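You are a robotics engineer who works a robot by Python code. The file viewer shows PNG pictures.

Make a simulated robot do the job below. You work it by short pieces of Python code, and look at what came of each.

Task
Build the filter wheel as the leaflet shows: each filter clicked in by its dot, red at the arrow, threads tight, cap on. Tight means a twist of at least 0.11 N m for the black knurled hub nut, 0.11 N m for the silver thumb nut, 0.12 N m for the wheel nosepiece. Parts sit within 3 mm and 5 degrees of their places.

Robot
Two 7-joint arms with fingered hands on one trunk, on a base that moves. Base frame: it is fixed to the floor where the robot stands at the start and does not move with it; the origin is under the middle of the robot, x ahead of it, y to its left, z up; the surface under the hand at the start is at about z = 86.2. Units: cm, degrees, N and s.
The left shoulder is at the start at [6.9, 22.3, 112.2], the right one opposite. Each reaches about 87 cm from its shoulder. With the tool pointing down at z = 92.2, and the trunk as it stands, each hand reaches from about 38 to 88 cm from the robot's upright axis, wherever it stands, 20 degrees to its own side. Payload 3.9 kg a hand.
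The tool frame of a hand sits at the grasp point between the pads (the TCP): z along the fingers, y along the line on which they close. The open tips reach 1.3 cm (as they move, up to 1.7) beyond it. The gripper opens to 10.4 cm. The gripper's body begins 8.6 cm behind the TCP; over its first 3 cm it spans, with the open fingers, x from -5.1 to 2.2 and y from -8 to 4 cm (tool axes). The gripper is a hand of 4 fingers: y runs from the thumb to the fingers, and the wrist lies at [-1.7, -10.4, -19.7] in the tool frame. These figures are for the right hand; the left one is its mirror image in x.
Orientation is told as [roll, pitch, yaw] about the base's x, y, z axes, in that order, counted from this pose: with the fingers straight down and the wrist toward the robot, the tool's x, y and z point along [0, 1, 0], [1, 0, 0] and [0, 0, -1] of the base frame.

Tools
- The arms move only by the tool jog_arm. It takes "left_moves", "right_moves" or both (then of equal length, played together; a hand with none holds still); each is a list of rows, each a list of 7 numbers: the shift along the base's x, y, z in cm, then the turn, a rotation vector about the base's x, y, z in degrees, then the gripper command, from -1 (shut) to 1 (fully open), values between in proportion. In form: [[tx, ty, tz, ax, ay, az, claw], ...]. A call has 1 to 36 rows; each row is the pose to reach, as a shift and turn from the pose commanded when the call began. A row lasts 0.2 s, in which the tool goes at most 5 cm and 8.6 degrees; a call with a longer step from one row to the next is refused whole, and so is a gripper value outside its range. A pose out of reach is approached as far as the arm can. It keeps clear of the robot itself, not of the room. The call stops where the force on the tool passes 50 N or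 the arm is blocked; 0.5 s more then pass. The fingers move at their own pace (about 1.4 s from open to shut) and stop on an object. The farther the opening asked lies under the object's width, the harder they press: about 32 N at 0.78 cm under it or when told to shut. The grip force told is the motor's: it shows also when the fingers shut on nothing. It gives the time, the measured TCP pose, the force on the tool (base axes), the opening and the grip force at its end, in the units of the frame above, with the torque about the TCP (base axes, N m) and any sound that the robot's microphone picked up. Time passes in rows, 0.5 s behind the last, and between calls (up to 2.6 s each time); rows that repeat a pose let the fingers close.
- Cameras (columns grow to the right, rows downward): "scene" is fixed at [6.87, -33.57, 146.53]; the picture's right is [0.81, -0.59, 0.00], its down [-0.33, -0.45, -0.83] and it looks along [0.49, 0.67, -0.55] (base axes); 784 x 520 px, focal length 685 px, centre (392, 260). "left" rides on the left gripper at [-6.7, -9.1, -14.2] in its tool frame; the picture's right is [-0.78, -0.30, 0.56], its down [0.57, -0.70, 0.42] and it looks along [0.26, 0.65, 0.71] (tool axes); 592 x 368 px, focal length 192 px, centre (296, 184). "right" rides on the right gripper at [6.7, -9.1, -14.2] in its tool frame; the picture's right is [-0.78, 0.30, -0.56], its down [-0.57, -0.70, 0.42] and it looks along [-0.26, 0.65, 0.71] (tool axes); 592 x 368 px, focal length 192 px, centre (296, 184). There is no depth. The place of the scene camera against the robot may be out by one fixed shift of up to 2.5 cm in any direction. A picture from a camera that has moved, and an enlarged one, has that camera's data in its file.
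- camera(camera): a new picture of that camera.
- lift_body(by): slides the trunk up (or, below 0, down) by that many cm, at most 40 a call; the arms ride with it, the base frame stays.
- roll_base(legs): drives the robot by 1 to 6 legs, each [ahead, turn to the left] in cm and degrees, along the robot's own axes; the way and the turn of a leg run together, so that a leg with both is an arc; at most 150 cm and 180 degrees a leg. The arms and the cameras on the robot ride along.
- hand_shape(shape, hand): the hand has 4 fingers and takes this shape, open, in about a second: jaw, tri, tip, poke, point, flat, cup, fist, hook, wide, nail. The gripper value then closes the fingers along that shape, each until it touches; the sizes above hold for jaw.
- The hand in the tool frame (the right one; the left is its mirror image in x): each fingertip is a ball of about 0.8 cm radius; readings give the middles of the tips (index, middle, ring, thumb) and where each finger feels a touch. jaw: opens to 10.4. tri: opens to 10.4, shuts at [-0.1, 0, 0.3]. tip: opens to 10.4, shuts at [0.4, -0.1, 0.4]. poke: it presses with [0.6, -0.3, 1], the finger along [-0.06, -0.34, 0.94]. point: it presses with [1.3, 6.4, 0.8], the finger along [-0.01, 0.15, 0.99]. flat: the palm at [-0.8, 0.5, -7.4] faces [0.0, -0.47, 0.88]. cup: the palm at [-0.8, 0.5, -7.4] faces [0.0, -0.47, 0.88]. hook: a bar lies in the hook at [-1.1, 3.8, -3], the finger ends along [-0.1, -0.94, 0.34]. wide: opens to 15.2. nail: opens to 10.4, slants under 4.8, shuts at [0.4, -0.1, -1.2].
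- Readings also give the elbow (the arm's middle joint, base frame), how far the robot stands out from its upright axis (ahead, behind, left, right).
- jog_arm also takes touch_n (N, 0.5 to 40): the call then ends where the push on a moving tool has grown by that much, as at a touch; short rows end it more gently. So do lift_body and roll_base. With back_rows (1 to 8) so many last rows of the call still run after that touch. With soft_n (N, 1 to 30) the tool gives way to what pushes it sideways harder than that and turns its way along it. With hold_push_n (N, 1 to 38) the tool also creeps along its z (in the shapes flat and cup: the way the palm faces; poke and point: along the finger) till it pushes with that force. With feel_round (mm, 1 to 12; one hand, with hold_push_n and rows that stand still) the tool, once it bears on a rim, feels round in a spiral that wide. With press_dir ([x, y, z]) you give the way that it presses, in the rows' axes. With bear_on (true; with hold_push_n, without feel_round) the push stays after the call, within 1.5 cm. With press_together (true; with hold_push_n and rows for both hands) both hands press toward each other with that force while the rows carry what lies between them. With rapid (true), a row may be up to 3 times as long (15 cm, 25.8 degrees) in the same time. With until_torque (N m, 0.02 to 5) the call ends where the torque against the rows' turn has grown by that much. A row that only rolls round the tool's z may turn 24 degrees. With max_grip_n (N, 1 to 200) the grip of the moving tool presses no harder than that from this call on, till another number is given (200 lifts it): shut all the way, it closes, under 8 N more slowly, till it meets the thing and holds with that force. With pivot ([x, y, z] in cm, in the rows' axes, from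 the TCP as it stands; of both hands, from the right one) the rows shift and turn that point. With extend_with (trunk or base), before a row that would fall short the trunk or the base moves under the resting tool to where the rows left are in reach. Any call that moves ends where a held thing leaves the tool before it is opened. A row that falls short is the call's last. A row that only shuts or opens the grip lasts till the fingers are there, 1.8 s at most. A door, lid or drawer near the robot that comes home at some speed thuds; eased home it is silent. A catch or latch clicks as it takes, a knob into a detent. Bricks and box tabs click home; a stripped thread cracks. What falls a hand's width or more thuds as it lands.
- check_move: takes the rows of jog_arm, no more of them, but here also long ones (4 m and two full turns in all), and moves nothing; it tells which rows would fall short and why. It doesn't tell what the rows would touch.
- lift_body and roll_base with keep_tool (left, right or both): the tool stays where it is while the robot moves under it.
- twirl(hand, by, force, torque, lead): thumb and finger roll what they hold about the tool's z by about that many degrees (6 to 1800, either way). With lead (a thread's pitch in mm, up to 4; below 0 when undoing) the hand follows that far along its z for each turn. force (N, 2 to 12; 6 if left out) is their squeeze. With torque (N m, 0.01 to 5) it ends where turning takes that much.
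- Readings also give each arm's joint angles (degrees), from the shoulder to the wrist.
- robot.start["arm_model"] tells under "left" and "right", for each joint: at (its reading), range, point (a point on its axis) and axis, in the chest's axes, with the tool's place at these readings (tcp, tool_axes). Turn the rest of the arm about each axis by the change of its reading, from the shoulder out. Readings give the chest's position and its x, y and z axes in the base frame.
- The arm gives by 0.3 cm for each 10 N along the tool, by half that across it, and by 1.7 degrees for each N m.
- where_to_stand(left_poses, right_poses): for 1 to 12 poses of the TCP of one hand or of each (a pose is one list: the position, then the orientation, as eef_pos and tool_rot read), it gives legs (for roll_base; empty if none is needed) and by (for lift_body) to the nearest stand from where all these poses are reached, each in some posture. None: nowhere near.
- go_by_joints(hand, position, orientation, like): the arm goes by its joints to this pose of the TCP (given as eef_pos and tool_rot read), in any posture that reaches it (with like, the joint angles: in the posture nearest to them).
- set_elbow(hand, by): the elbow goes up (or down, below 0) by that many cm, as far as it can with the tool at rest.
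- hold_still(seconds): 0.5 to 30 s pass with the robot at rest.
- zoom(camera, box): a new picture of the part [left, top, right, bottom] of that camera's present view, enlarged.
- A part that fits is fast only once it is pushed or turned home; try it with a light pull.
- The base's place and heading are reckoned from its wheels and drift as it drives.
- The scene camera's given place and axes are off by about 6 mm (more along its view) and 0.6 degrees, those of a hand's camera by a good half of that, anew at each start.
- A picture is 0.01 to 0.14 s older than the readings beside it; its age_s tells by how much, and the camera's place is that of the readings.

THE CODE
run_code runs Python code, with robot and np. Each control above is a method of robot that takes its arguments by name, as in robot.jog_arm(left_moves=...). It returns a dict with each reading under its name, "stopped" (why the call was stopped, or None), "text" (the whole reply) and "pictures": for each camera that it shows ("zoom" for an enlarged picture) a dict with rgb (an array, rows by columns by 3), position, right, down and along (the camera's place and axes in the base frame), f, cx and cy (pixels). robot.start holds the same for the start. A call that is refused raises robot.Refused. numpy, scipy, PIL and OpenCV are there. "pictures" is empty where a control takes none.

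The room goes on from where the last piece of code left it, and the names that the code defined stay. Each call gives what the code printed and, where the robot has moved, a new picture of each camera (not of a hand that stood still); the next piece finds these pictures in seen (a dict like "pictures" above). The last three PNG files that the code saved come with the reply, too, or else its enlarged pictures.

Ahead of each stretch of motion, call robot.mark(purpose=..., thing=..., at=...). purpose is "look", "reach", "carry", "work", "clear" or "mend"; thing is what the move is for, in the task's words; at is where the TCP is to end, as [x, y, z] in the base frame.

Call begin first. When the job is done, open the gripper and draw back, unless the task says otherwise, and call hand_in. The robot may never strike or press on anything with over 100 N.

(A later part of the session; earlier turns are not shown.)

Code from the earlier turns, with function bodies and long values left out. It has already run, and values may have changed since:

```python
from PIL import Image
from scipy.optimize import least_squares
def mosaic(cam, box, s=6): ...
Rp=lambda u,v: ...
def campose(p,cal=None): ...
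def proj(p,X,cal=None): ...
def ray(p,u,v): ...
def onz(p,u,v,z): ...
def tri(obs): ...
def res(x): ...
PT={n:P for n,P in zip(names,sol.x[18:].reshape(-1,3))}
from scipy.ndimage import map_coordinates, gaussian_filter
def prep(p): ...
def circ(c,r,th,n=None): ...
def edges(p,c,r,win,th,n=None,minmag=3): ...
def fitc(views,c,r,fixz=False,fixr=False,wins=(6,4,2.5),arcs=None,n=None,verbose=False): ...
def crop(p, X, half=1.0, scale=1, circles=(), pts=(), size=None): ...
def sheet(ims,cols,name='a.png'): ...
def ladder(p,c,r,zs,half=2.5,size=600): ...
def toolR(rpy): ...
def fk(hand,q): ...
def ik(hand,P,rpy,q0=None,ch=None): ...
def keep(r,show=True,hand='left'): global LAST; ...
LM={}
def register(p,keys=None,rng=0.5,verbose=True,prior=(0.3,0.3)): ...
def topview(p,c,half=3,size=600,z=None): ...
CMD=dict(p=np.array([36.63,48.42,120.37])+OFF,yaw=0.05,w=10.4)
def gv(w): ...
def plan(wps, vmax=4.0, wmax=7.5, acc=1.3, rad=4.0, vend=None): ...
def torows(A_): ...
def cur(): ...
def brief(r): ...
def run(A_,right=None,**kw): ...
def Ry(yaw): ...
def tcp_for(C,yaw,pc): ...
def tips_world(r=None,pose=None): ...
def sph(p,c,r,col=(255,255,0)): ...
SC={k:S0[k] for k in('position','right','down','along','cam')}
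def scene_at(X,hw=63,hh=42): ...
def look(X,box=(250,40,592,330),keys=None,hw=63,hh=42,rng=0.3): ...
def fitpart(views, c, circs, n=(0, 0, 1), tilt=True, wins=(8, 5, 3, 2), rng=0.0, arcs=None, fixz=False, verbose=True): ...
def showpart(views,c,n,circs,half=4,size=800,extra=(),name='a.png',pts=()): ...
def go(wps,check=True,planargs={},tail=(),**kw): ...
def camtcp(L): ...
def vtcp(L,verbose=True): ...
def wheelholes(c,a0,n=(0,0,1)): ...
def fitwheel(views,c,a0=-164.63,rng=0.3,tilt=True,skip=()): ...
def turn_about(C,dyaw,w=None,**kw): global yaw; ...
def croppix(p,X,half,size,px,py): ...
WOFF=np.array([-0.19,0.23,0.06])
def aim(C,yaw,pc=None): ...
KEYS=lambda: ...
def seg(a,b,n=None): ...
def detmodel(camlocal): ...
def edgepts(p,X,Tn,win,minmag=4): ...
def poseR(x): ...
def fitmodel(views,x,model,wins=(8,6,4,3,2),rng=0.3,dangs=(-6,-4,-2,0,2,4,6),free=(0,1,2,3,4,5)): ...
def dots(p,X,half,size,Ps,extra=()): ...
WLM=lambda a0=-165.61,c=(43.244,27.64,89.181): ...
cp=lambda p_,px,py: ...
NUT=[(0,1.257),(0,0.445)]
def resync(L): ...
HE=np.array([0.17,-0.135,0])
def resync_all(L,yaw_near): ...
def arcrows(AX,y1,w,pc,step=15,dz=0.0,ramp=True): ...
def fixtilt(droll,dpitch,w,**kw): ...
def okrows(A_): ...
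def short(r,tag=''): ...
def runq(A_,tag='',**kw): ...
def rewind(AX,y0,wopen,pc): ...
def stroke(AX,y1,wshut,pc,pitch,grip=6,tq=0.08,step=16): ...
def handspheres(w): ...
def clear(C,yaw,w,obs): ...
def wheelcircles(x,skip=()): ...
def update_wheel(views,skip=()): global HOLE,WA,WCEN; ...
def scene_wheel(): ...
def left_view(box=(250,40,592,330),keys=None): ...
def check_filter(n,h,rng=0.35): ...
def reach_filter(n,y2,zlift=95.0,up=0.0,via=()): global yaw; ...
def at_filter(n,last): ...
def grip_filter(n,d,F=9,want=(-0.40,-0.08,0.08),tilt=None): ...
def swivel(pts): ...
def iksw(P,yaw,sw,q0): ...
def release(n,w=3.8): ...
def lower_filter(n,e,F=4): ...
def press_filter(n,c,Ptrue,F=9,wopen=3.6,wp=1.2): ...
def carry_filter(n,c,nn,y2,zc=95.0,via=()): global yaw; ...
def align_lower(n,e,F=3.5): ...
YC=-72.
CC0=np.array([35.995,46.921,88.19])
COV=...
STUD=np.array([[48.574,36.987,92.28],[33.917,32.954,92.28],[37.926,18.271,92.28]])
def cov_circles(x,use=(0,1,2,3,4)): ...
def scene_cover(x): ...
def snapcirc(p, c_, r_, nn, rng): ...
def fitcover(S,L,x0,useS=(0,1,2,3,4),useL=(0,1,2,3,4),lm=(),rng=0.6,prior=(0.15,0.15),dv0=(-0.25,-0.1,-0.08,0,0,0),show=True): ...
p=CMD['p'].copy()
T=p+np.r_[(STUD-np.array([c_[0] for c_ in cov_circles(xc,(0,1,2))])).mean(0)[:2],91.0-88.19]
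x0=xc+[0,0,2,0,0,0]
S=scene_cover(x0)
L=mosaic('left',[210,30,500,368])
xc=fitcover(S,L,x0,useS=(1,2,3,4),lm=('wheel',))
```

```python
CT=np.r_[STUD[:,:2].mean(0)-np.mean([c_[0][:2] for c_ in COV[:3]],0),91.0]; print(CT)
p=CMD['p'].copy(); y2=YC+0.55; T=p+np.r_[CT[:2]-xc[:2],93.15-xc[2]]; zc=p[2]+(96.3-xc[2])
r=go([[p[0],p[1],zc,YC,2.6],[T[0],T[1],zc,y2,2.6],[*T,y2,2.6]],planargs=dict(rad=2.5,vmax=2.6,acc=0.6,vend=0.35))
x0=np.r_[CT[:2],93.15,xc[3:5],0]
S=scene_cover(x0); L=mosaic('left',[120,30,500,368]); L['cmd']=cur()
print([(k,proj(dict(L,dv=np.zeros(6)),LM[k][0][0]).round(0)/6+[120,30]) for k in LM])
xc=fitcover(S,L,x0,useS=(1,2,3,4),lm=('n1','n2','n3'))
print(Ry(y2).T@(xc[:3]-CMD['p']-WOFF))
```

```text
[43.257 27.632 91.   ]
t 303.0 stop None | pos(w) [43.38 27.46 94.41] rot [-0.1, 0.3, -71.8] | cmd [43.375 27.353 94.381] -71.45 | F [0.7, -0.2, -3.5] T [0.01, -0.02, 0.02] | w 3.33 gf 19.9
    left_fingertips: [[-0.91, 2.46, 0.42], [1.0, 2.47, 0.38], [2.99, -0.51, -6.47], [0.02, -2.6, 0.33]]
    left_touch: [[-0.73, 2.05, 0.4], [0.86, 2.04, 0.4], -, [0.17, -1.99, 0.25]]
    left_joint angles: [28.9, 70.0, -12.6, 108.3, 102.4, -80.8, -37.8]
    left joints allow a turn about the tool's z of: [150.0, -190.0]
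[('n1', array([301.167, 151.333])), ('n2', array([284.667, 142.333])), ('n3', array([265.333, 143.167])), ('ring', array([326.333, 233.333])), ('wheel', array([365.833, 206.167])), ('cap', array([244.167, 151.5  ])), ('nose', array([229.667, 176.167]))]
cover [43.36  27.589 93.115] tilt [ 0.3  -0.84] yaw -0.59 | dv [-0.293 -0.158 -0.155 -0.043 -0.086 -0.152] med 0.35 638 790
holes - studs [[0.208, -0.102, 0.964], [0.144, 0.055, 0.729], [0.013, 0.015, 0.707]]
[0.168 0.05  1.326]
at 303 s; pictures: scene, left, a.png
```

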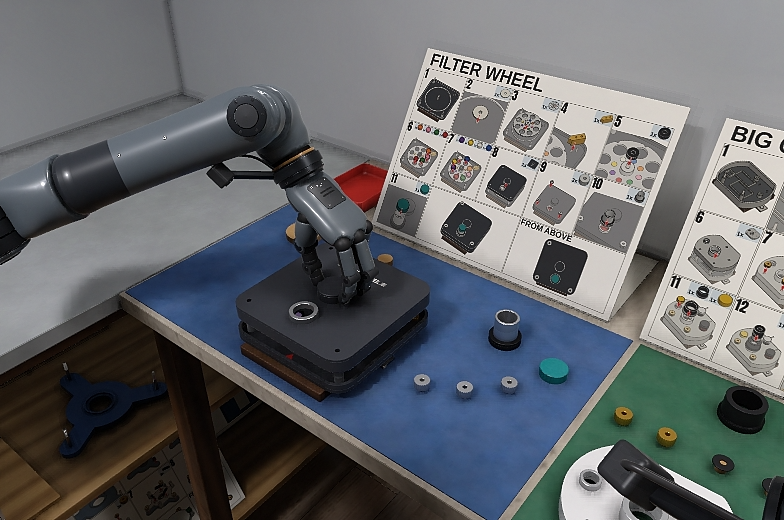

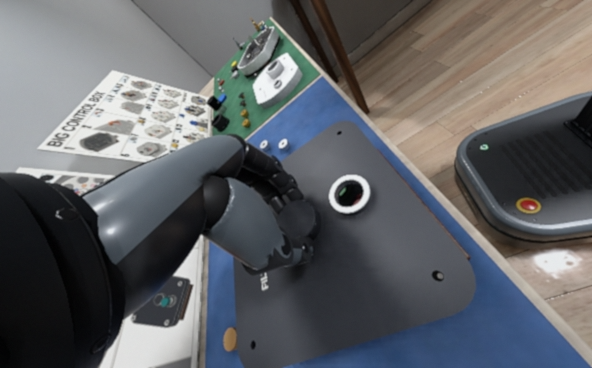

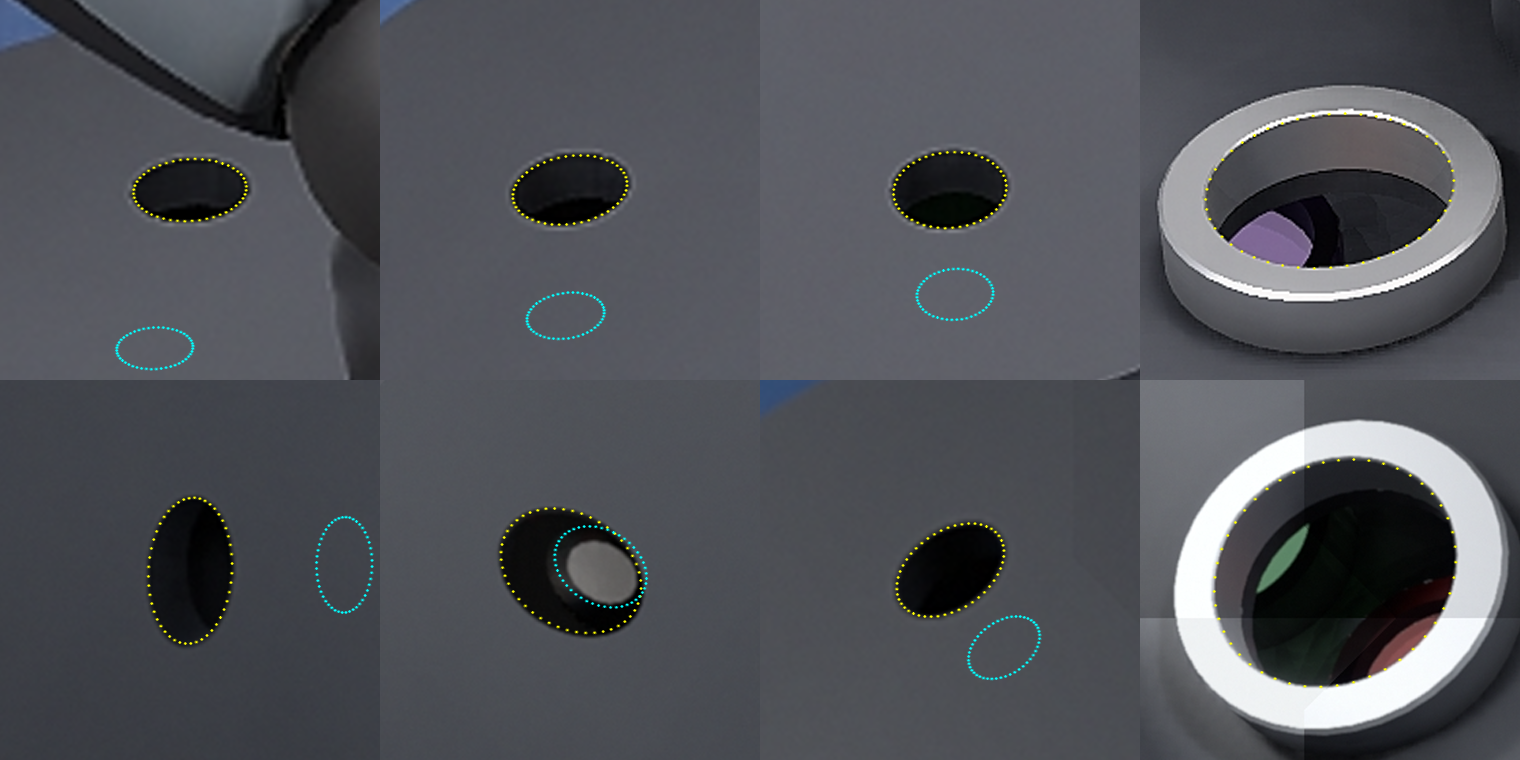

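```python
xc=fitcover(S,L,xc,lm=('n2','n3'),rng=0,show=False,dv0=L['dv'])
p=CMD['p']+np.r_[0.9*(CT[:2]-xc[:2]),-0.25]; y2=CMD['yaw']-xc[5]
r=run([[*((CMD['p']+p)/2),(CMD['yaw']+y2)/2,2.6],[*p,y2,2.6]])
def cov_now(x0,rng=0.3,useS=(0,1,2,3,4)):
    global S,L
    dv0=L['dv'].copy(); S=scene_cover(x0); L=mosaic('left',[220,100,480,368]); L['cmd']=cur()
    return fitcover(S,L,x0,lm=('n2','n3'),rng=rng,dv0=np.r_[dv0[:3],0,0,0],useS=useS)
xc=cov_now(np.r_[CT[:2],xc[2]-0.25,xc[3:5],0])
```

```text
cover [43.36  27.586 93.117] tilt [ 0.3  -0.83] yaw -0.59 | dv [-0.294 -0.161 -0.154 -0.042 -0.086 -0.15 ] med 0.34 706 851
holes - studs [[0.208, -0.104, 0.965], [0.144, 0.053, 0.73], [0.012, 0.012, 0.709]]
t 303.8 stop None | pos(w) [43.25 27.39 94.18] rot [-0.1, 0.3, -71.2] | cmd [43.283 27.394 94.131] -70.86 | F [0.4, -0.5, -4.9] T [0.01, -0.02, 0.0] | w 3.33 gf 19.3
    left_fingertips: [[-0.91, 2.46, 0.42], [1.0, 2.47, 0.38], [2.99, -0.51, -6.47], [0.02, -2.6, 0.33]]
    left_touch: [[-0.69, 1.93, 0.4], [0.86, 2.0, 0.33], -, [0.05, -1.97, 0.29]]
    left_joint angles: [28.1, 70.3, -12.3, 108.9, 102.2, -80.3, -37.4]
    left joints allow a turn about the tool's z of: [150.0, -180.0]
cover [43.196 27.623 92.909] tilt [ 0.23 -0.63] yaw -0.02 | dv [-0.245 -0.145 -0.135 -0.102  0.123 -0.062] med 0.31 716 861
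holes - studs [[-0.049, -0.013, 0.726], [-0.074, -0.004, 0.548], [-0.058, -0.005, 0.532]]
at 304 s; pictures: scene, a.png
```

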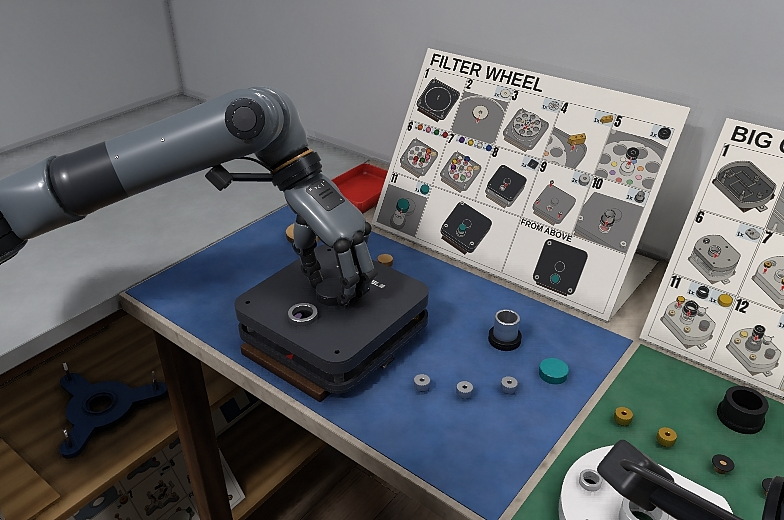

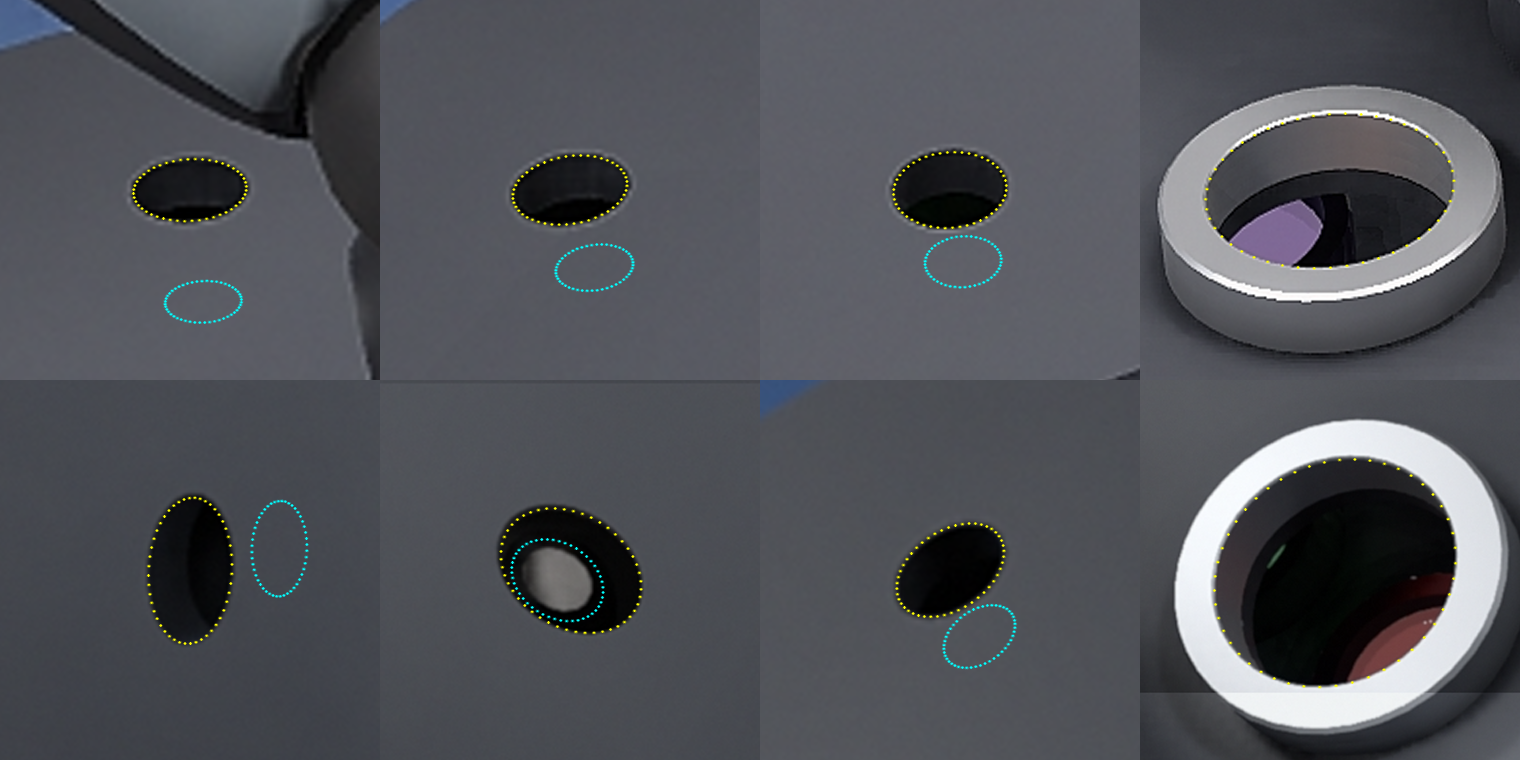

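```python
p=CMD['p']+[0.03,0.0,0]; y2=CMD['yaw']
dzs=[0.1,0.22,0.35,0.5,0.68,0.9,1.15,1.4,1.62,1.8,1.95,2.08,2.2,2.3]
r=run([[p[0],p[1],p[2]-dz,y2,2.6] for dz in dzs],touch_n=7)
z=r['left_eef_pos'][2]-94.18+xc[2]
xc=cov_now(np.r_[CT[:2],z,0.1,-0.3,0],rng=0.5,useS=(1,2,3,4))
```

```text
!! CMD uncertain
t 307.4 stop stopped in row 14 (left hand): the force on the tool changed by as much as was asked; the commanded pose now lies on the row's line, as far along as the tool got | pos(w) [43.15 27.5  92.28] rot [-0.1, 0.3, -71.2] | cmd [43.313 27.394 91.831] -70.86 | F [0.0, 0.0, -0.4] T [-0.02, 0.02, 0.01] | w 3.27 gf 19.9
    left_fingertips: [[-0.91, 2.46, 0.42], [1.12, 2.37, 0.34], [2.99, -0.51, -6.47], [0.02, -2.6, 0.33]]
    left_touch: [[-0.67, 1.95, 0.37], [0.91, 2.04, 0.42], -, [0.08, -2.01, 0.3]]
    left_joint angles: [26.6, 69.3, -13.3, 108.6, 100.7, -78.8, -38.6]
    left joints allow a turn about the tool's z of: [150.0, -180.0]
    stopped in row 14 (left hand): the force on the tool changed by as much as was asked; the commanded pose now lies on the row's line, as far along as the tool got
cover [43.212 27.581 91.023] tilt [-0.02 -0.31] yaw -0.11 | dv [-0.298 -0.192 -0.046  0.063 -0.016 -0.039] med 0.42 528 740
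holes - studs [[-0.017, -0.064, -1.232], [-0.049, -0.03, -1.309], [-0.059, -0.038, -1.283]]
at 307 s; pictures: scene, left, a.png
```

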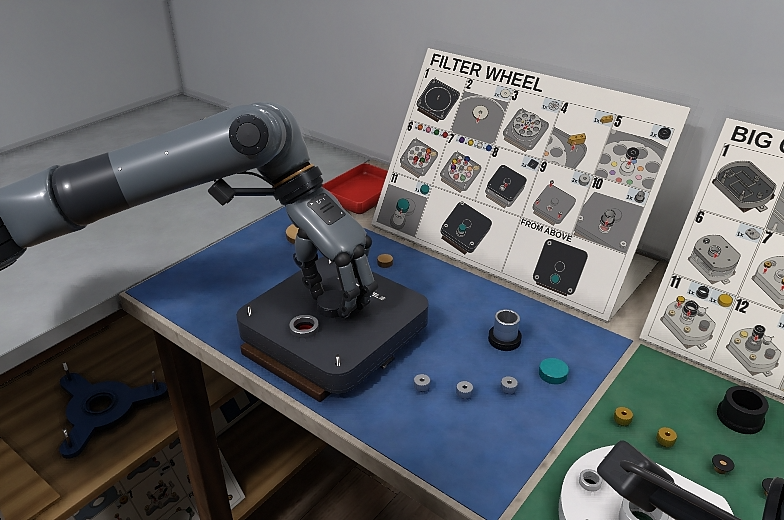

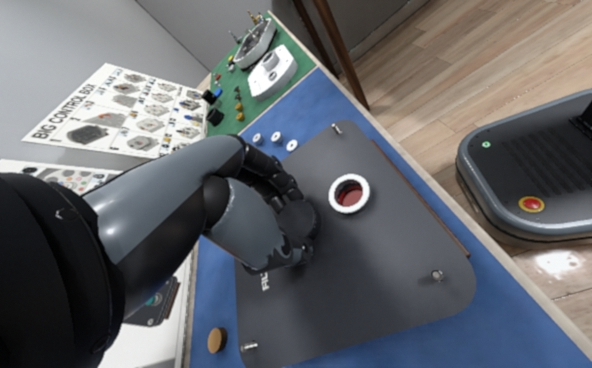

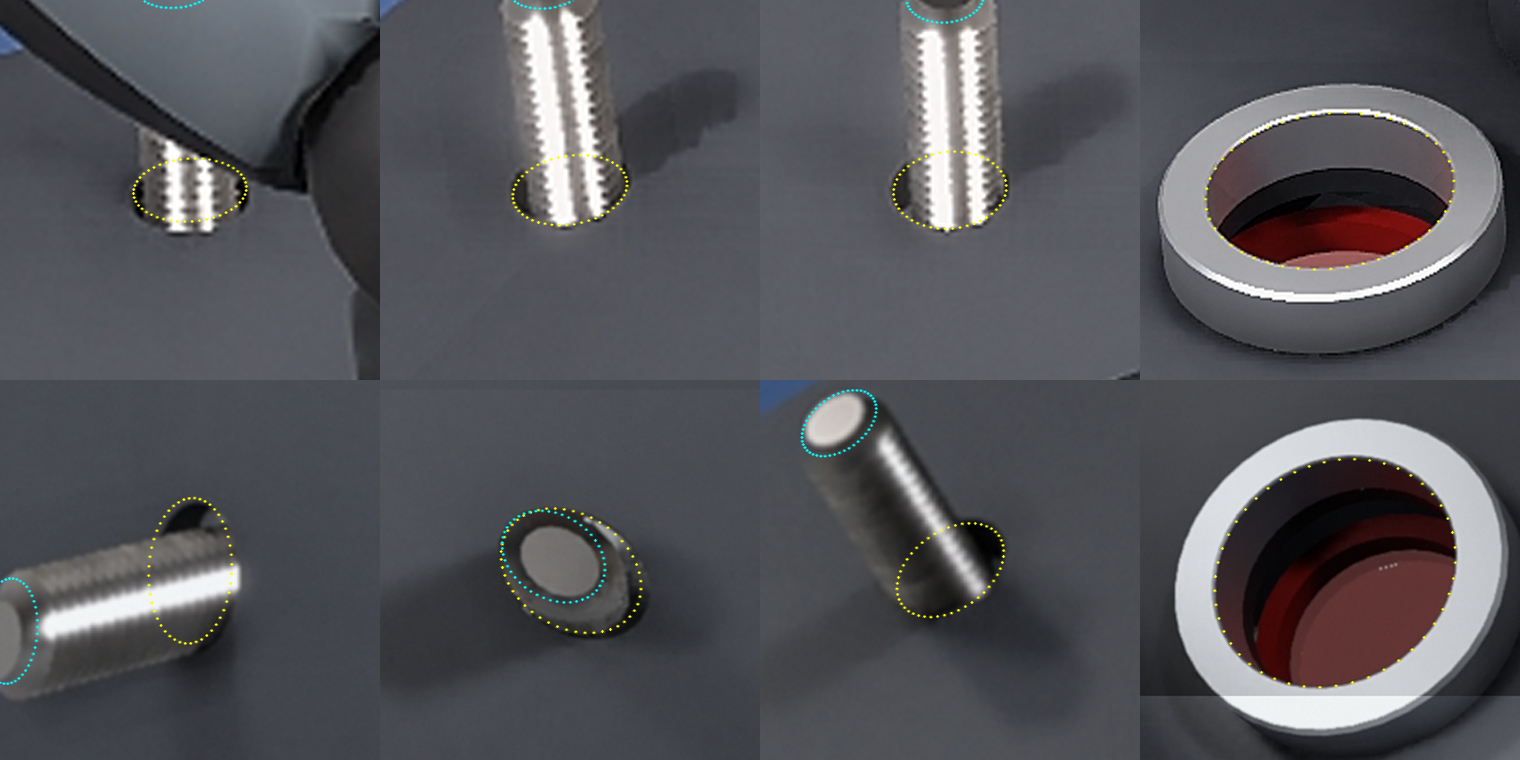

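```python
CMD['p'][2]=92.24
PORT=np.array([38.03,26.17,91.77])
for nm,X in [('nr',STUD[2]),('nl',STUD[1]),('fl',STUD[0]),('port',PORT+[0,0,1])]:
    for tag,ys in (('up',np.arange(-50,101,10)),('dn',np.arange(-70,-241,-10))):
        A_=[[*CMD['p'][:2],97,CMD['yaw'],3],[X[0],X[1],97,-60,3],[X[0],X[1],92.4,-60,3]]+[[X[0]+.19,X[1]-.23,92.4,y,3] for y in ys]
        t=robot.check_move(left_moves=torows(np.array(A_,float)))['text']
        print(nm,tag,list(zip(range(4,4+len(ys)),ys.tolist()))[::4],'|',t[:330].replace('\n',' '))
```

```text
nr up [(4, -50), (8, -10), (12, 30), (16, 70)] | left hand would fall short: row 19 (row 19: joint 6, 7 at its end (1 is at the shoulder); short by 0.1 cm and 5.0 degrees; another posture of the arm reaches the last pose; with extend_with the robot looks for a place from which the rows are in reach) left fingertips at the last pose, as now bent (base frame): [[38.7, 21.0, 92.0
nr dn [(4, -70), (8, -110), (12, -150), (16, -190), (20, -230)] | every row is in reach left fingertips at the last pose, as now bent (base frame): [[37.7, 21.0, 92.0], [36.0, 19.9, 92.0], [35.8, 16.4, 98.8], [39.4, 16.2, 92.1]]
nl up [(4, -50), (8, -10), (12, 30), (16, 70)] | every row is in reach left fingertips at the last pose, as now bent (base frame): [[34.6, 35.7, 92.0], [32.7, 35.2, 92.0], [31.3, 32.0, 98.8], [34.6, 30.6, 92.1]]
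nl dn [(4, -70), (8, -110), (12, -150), (16, -190), (20, -230)] | left hand would fall short: row 21 (row 21: joint 6, 7 at its end (1 is at the shoulder); short by 0.1 cm and 11.0 degrees; another posture of the arm reaches the last pose; with extend_with the robot looks for a place from which the rows are in reach) left fingertips at the last pose, as now bent (base frame): [[33.7, 35.7, 92.
fl up [(4, -50), (8, -10), (12, 30), (16, 70)] | every row is in reach left fingertips at the last pose, as now bent (base frame): [[49.3, 39.7, 92.0], [47.4, 39.2, 92.0], [46.0, 36.1, 98.8], [49.3, 34.6, 92.1]]
fl dn [(4, -70), (8, -110), (12, -150), (16, -190), (20, -230)] | left hand would fall short: row 17, 18, 19, 20, 21 (row 17: joint 6, 7 at its end (1 is at the shoulder); short by 0.2 cm and 6.0 degrees; another posture of the arm reaches the last pose; with extend_with the robot looks for a place from which the rows are in reach) left fingertips at the last pose, as now bent (base frame): [[
port up [(4, -50), (8, -10), (12, 30), (16, 70)] | every row is in reach left fingertips at the last pose, as now bent (base frame): [[38.8, 28.9, 92.0], [36.8, 28.4, 92.0], [35.4, 25.3, 98.8], [38.7, 23.8, 92.1]]
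port dn [(4, -70), (8, -110), (12, -150), (16, -190), (20, -230)] | left hand would fall short: row 21 (row 21: joint 6, 7 at its end (1 is at the shoulder); short by 0.1 cm and 5.0 degrees; another posture of the arm reaches the last pose; with extend_with the robot looks for a place from which the rows are in reach) left fingertips at the last pose, as now bent (base frame): [[37.8, 28.9, 92.0
at 307 s; pictures: scene
```

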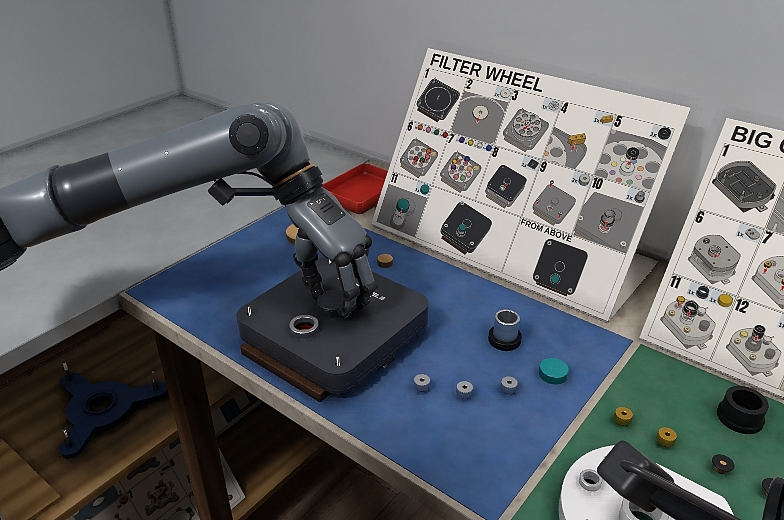

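```python
YN=-36.; PC3=np.array([0.08,0.03,0.0])
print(LM['n1'],NUT)
p=CMD['p'].copy(); y=CMD['yaw']
T=aim([PT['n1'][0],PT['n1'][1],87.66],YN,PC3)
robot.mark(purpose='clear',thing='cover',at=[float(p[0]),float(p[1]),95.5])
runq([[*p,y,4.8]],'open')
robot.mark(purpose='reach',thing='silver thumb nut',at=[float(t) for t in T])
r=go([[p[0],p[1],96.0,y,4.8],[T[0],T[1],96.0,YN,2.7],[*T,YN,2.7]],planargs=dict(rad=2.5,vmax=3.6,acc=1.0,vend=0.5))
Sc=scene_cover(np.r_[CT,0,0,0])
S=scene_at(PT['n1']); L=mosaic('left',[200,100,480,368]); L['dv']=np.r_[-0.25,-0.15,-0.05,0,0,0]; register(L,['n1','n2','n3'],rng=0.4); L['cmd']=cur(); P,Rt=vtcp(L)
print('nut in true tool',Rt.T@(PT['n1']-P)-HE)
tp=np.array([P+Rt@(HE+t) for t in r['left_fingertips']])
sheet([crop(p_,PT['n1'],4,size=700,circles=LM['n1'],pts=tp) for p_ in (S,L)],2)
```

```text
[(array([46.38 , 12.992, 87.696]), 0.955)] [(0, 1.257), (0, 0.445)]
open t 308.7 | stop None | rot [-0.1, 0.3, -71.2] F [0.2, 1.4, -0.6] T [-0.03, -0.01, -0.01] w 4.84 gf 0.0 q [26.4, 69.4, -13.1, 108.7, 100.7, -78.8, -38.6] []
t 311.8 stop None | pos(w) [46.38 12.91 87.59] rot [-0.1, 0.2, -36.5] | cmd [46.499 12.715 87.6  ] -36.0 | F [0.4, -0.8, 0.1] T [0.04, -0.01, -0.01] | w 2.79 gf 0.2
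    left_fingertips: [[-0.93, 2.09, 0.42], [1.11, 1.96, 0.37], [3.05, -0.68, -5.36], [0.02, -2.19, 0.34]]
    left_joint angles: [35.4, 57.1, -38.5, 119.7, 55.3, -66.2, 22.0]
    left joints allow a turn about the tool's z of: [190.0, -80.0]
reg left [-0.334 -0.189 -0.14  -0.133  0.011 -0.15 ] med 0.15 136 150 of 180
vtcp [46.342 12.81  87.544] [ -0.16   0.11 -36.48] minus cmd [-0.156  0.095 -0.056]
nut in true tool [-0.001  0.057 -0.152]
at 312 s; pictures: scene, left, a.png
```

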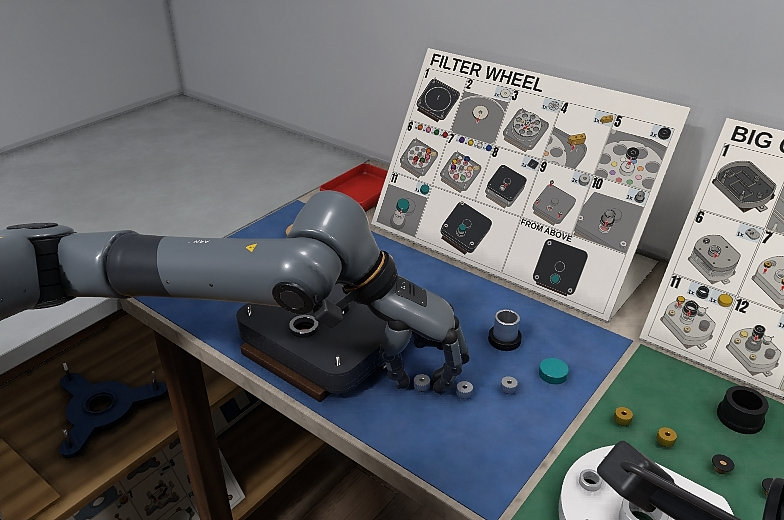

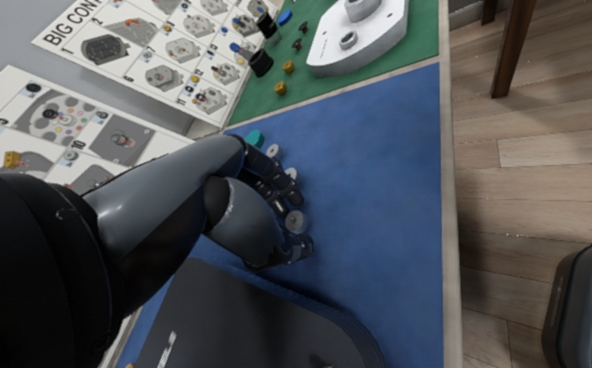

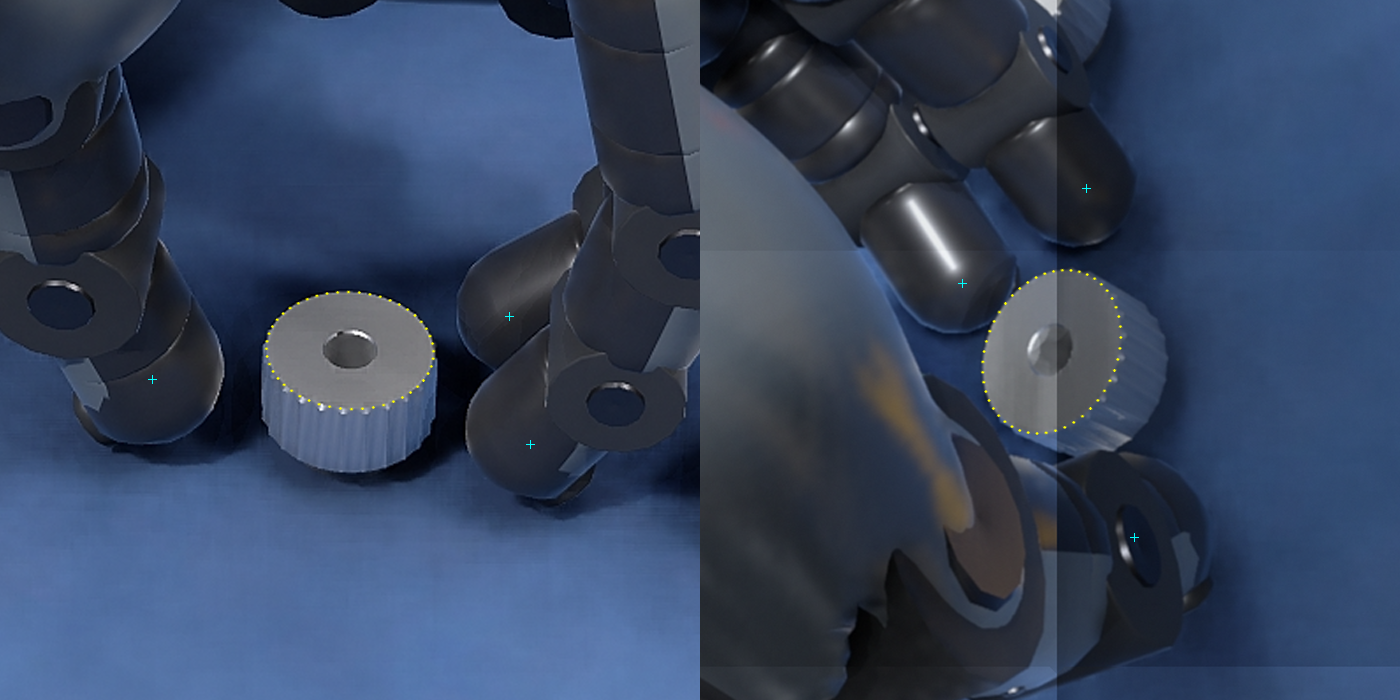

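```python
p=CMD['p'].copy()
r=run([[*p,YN,0.4]]*2,max_grip_n=8)
TN=[(0,0.955),(0,0.30)]
LM.pop('n1')
S=scene_at(PT['n1']); L=mosaic('left',[200,100,400,300]); L['dv']=np.r_[-0.3,-0.18,-0.1,0,0,0]; register(L,['n2','n3'],rng=0.2,prior=(0.1,0.1)); L['cmd']=cur(); P,Rt=vtcp(L)
c,nn=fitpart([S,L],PT['n1'],TN,rng=0.2)
print('nut in true tool',Rt.T@(c-P)-HE)
showpart([S,L],c,nn,TN+[(-1.0,0.98)],half=3,size=700)
```

```text
t 313.1 stop None | pos(w) [46.35 12.89 87.61] rot [0.0, 0.2, -36.5] | cmd [46.499 12.715 87.6  ] -36.0 | F [0.1, 0.0, 0.4] T [0.02, 0.01, -0.02] | w 1.54 gf 6.6
    left_mean force: [0.04, 0.08, -0.07]
    left_fingertips: [[-0.79, 1.48, 0.18], [1.08, 1.26, 0.4], [3.04, -0.76, -5.69], [0.03, -1.49, 0.23]]
    left_touch: [[-0.46, 1.05, 0.29], [0.72, 0.81, 0.39], -, [-0.19, -0.75, 0.18]]
    left_joint angles: [35.3, 57.2, -38.4, 119.8, 55.2, -66.2, 22.0]
    left joints allow a turn about the tool's z of: [190.0, -80.0]
reg left [-0.328 -0.212 -0.111 -0.01   0.009 -0.191] med 0.13 88 92 of 120
vtcp [46.315 12.793 87.587] [ -0.03   0.18 -36.52] minus cmd [-0.184  0.078 -0.013]
part [46.431 12.9   87.741] tilt(x,y) [ 0.3 -1.4] med 0.38 331 440 | in tool(cmd) [ 0.11  -0.163 -0.141]
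nut in true tool [-0.015  0.164 -0.155]
at 313 s; pictures: scene, left, a.png
```

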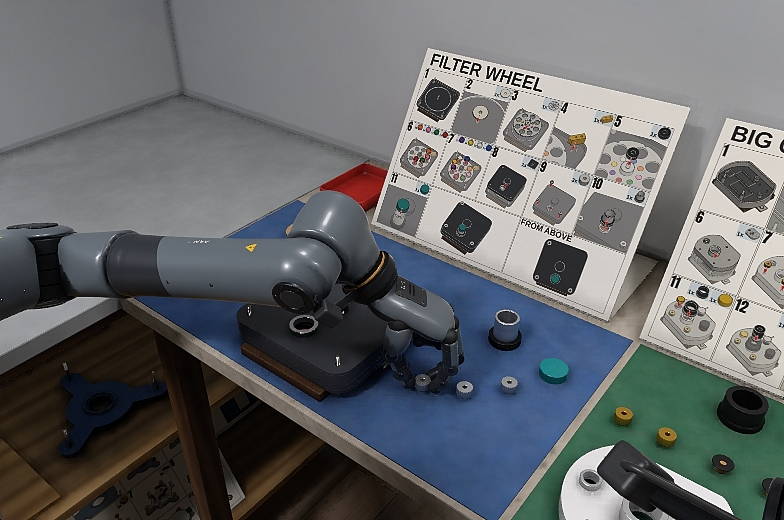

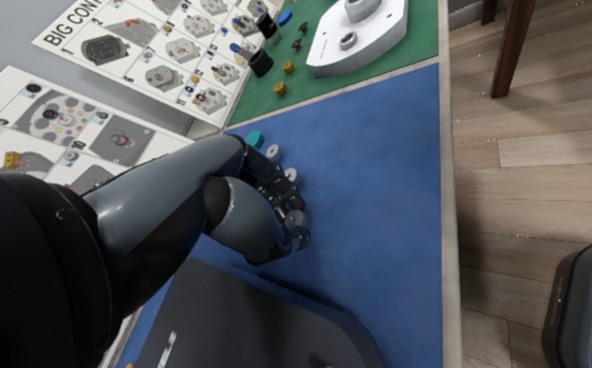

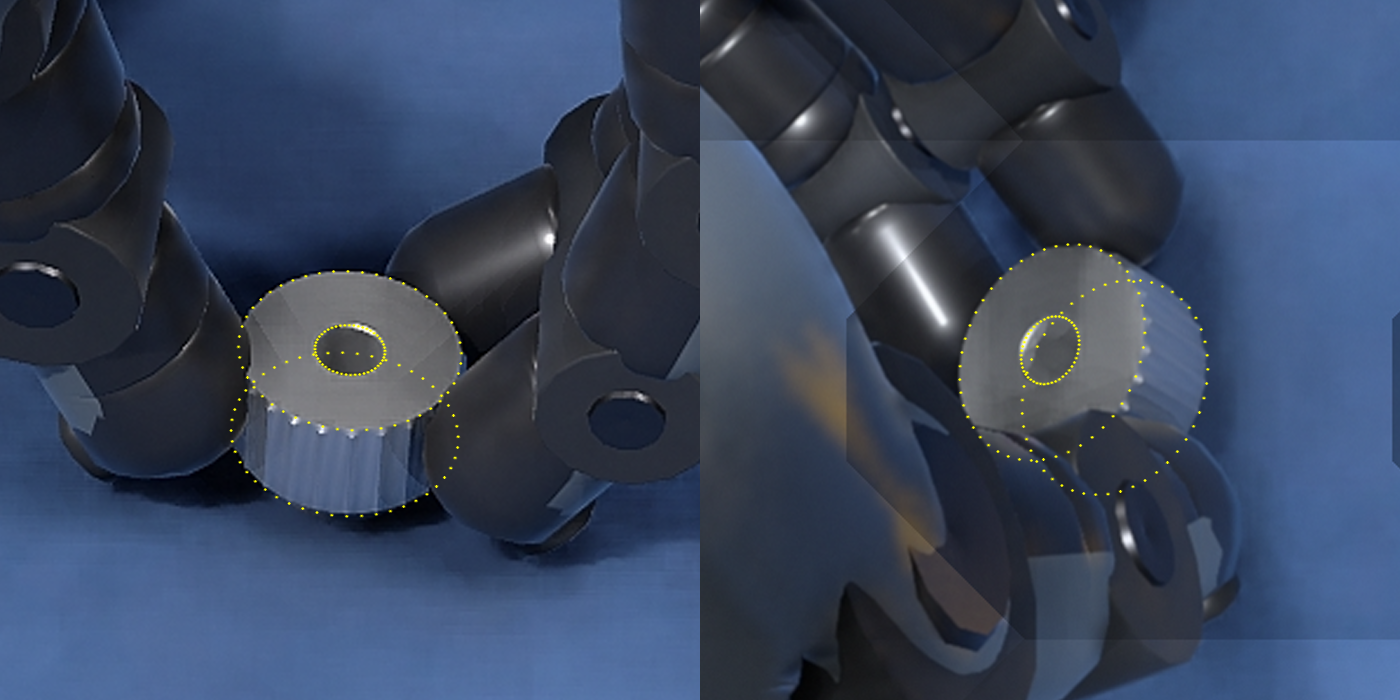

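```python
def carry_nut(c,nn,X,y2,zc=95.0,gap=0.3,w=0.4,thing='silver thumb nut',h=1.42,via=()):
    b=c-h*nn; pcb=Ry(CMD['yaw']).T@(b-CMD['p']-WOFF); T=aim(np.array(X)+[0,0,gap],y2,pcb); p=CMD['p'].copy()
    robot.mark(purpose='carry',thing=thing,at=[float(T[0]),float(T[1]),float(T[2]-1.0)])
    r=go([[p[0],p[1],zc,CMD['yaw'],w]]+[list(v_)+[w] for v_ in via]+[[T[0],T[1],zc,y2,w],[*T,y2,w]],planargs=dict(vend=0.5,rad=2.5,acc=1.0,vmax=3.6,wmax=7.5))
    if r['stopped']: raise RuntimeError('stopped')
    return r
# cover pose from the scene picture taken after the release
pc_,_=fitpart([Sc],[38.03,26.17,91.755],[(0,1.299)],tilt=False,fixz=True,rng=0.12)
LM.pop('wheel',None); LM.pop('ring',None)
LM['port']=[(pc_,1.299)]
r=carry_nut(c,nn,STUD[2],YN)
S=scene_at(STUD[2]+[0,0,1],70,50); L=mosaic('left',[200,100,480,368]); L['dv']=np.r_[-0.3,-0.18,-0.1,0,0,0]
print([(k,proj(L,LM[k][0][0]).round(0)/6+[200,100]) for k in LM])
Image.fromarray(L['rgb']).save('b.png')
```

```text
part [38.007 26.204 91.755] tilt(x,y) [0. 0.] med 0.21 108 119 | in tool(cmd) [  5.922 -14.798  -4.155]
t 315.6 stop None | pos(w) [37.98 17.98 93.76] rot [0.0, 0.2, -36.5] | cmd [38.001 18.051 93.858] -36.0 | F [-0.7, 1.0, 0.4] T [-0.01, 0.01, -0.01] | w 1.16 gf 5.7
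    left_fingertips: [[-0.82, 1.4, 0.32], [1.13, 0.87, 0.32], [2.96, -0.47, -6.37], [-0.06, -1.27, 0.23]]
    left_touch: [[-0.67, 1.18, 0.24], [0.66, 0.75, 0.3], -, [-0.09, -0.65, 0.15]]
    left_joint angles: [19.6, 75.6, -17.2, 139.1, 69.1, -66.8, 23.6]
    left joints allow a turn about the tool's z of: [210.0, -130.0]
[('n2', array([290.833, 154.333])), ('n3', array([279.333, 139.333])), ('cap', array([263. , 132.5])), ('nose', array([233.5  , 159.667])), ('port', array([268.333, 302.   ]))]
at 316 s; pictures: scene, left, b.png
```

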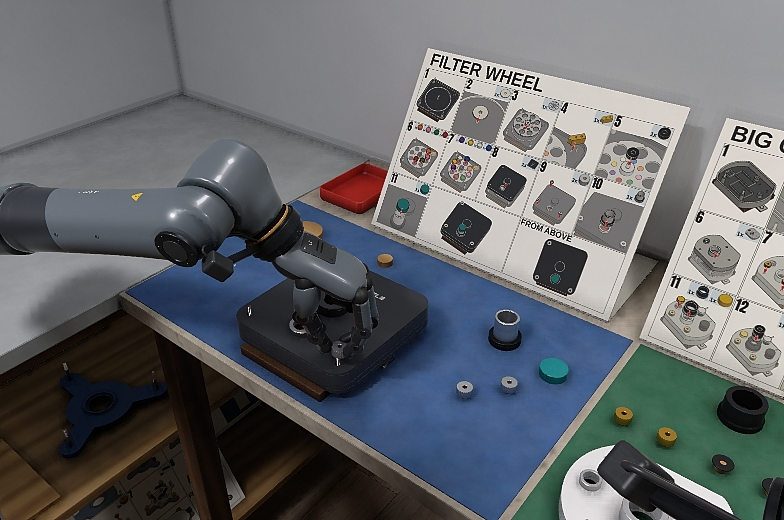

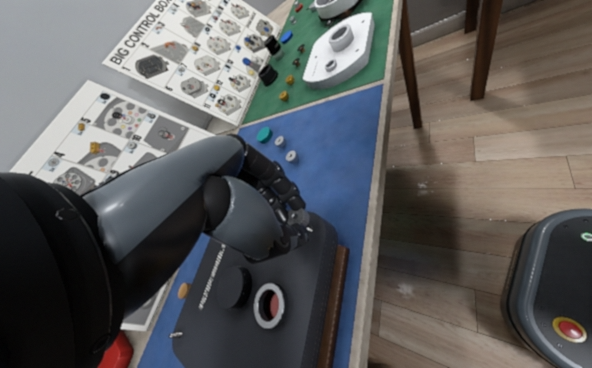

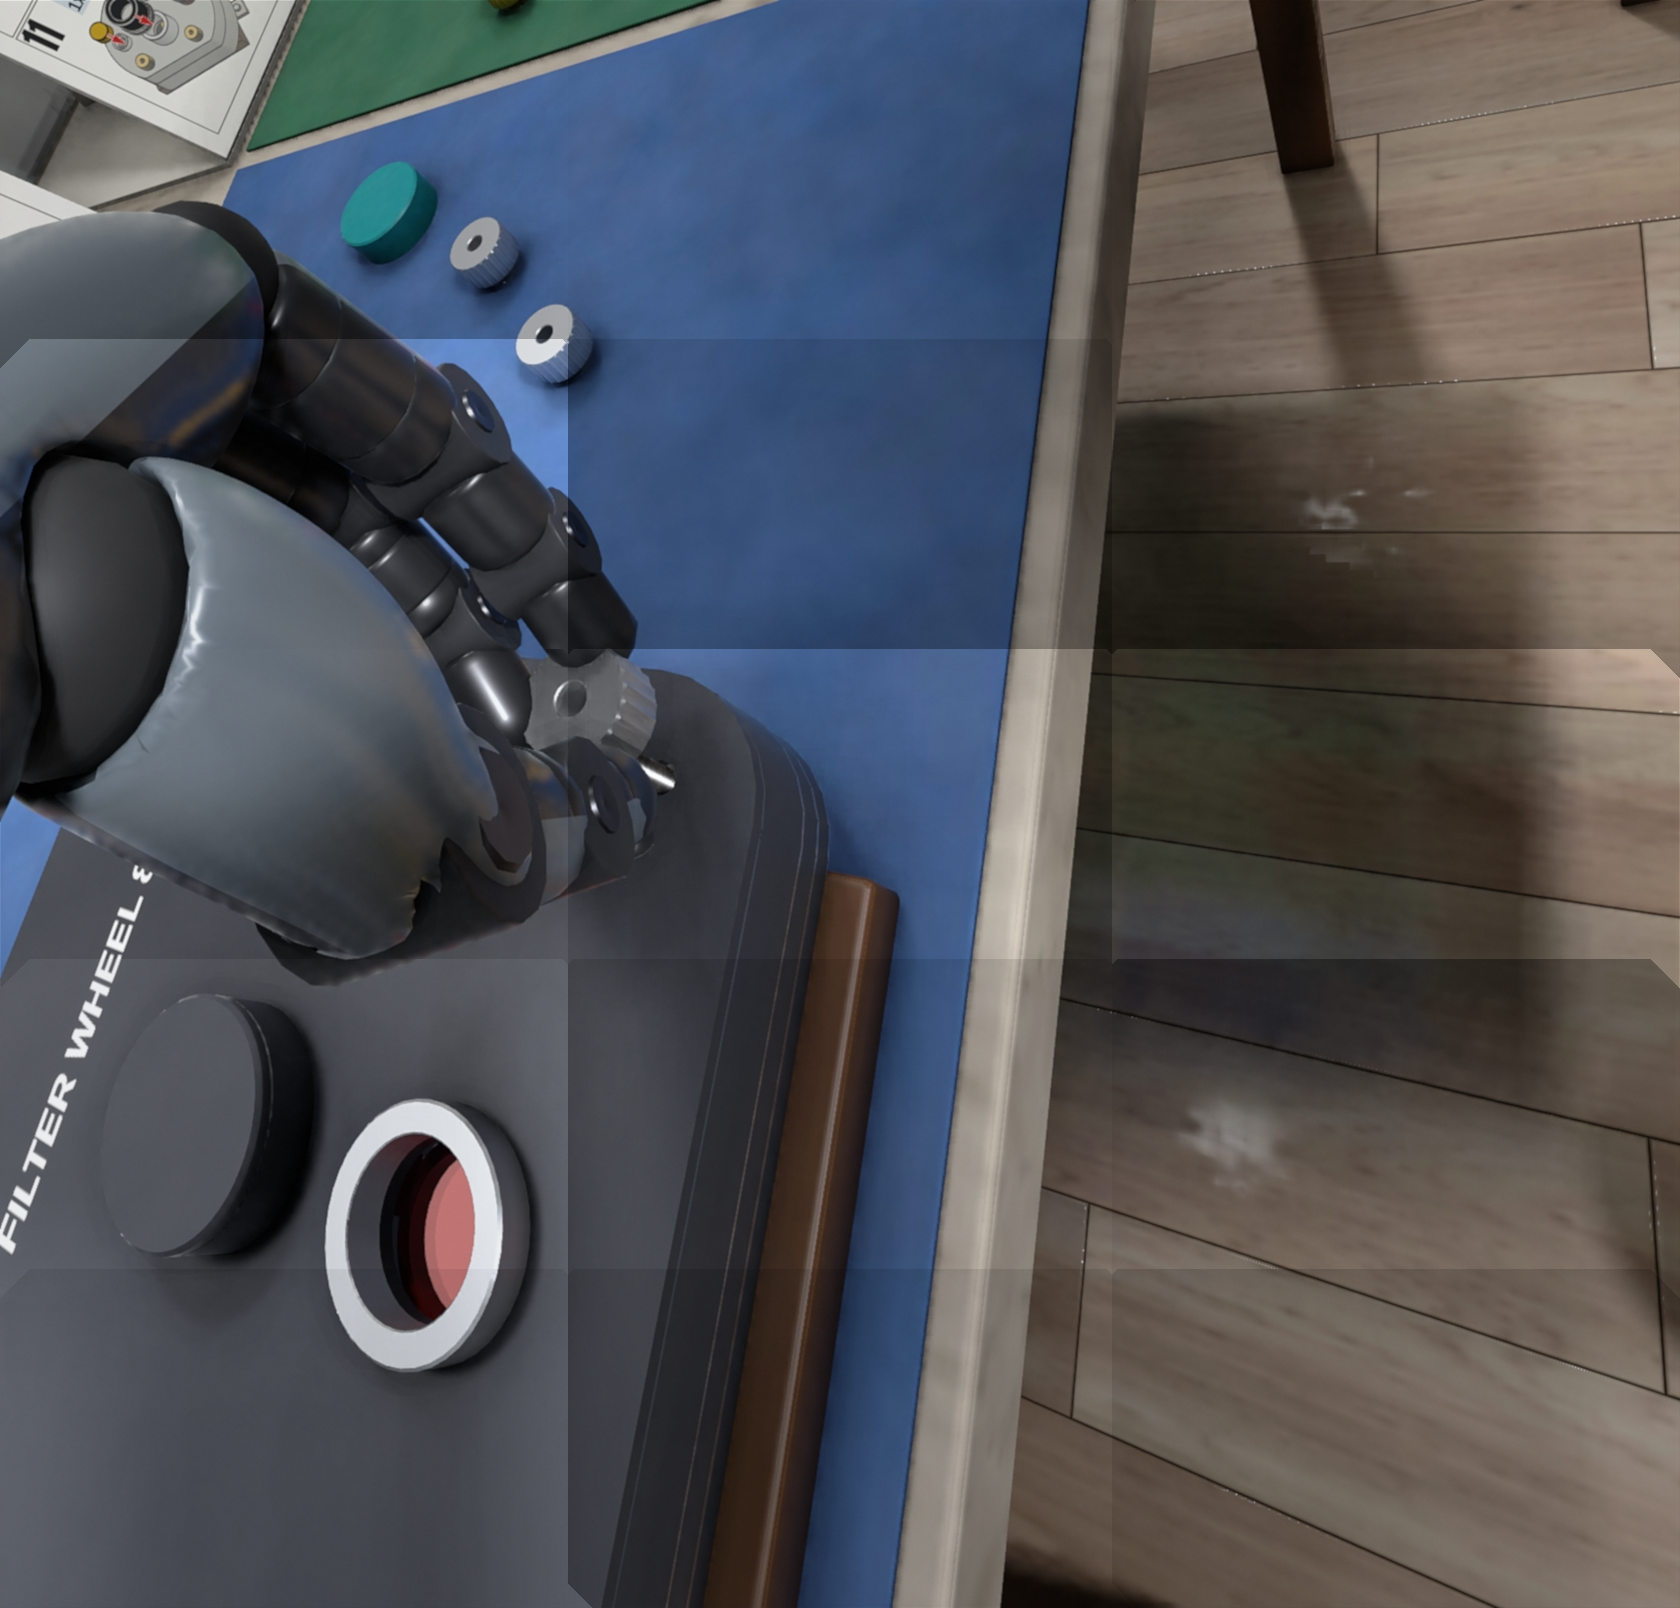

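```python
register(L,['n2','n3','cap','port'],rng=0.4); L['cmd']=cur(); P,Rt=vtcp(L)
c,nn=fitpart([S,L],STUD[2]+[0,0,1.72],TN,rng=0.48)
print('nut in true tool',Rt.T@(c-P)-HE,'bottom - stud',c-1.42*nn-STUD[2])
tp=np.array([P+Rt@(HE+t) for t in r['left_fingertips']])
showpart([S,L],c,nn,TN+[(-1.0,0.98)],half=3,size=800,extra=[(STUD[2],0.16,(0,255,255)),(STUD[2]-[0,0,1.3],0.25,(0,255,255))],pts=tp)
```

```text
reg left [-0.179 -0.2   -0.1   -0.311  0.026 -0.231] med 0.34 245 287 of 301
vtcp [37.872 18.038 93.85 ] [ -0.27   0.05 -36.58] minus cmd [-0.129 -0.013 -0.009]
part [38.036 17.856 93.897] tilt(x,y) [ 2.4 -1.8] med 0.5 267 367 | in tool(cmd) [-0.137  0.144 -0.039]
nut in true tool [-0.218  0.376 -0.048] bottom - stud [ 0.051 -0.372  0.199]
at 316 s; pictures: a.png
```

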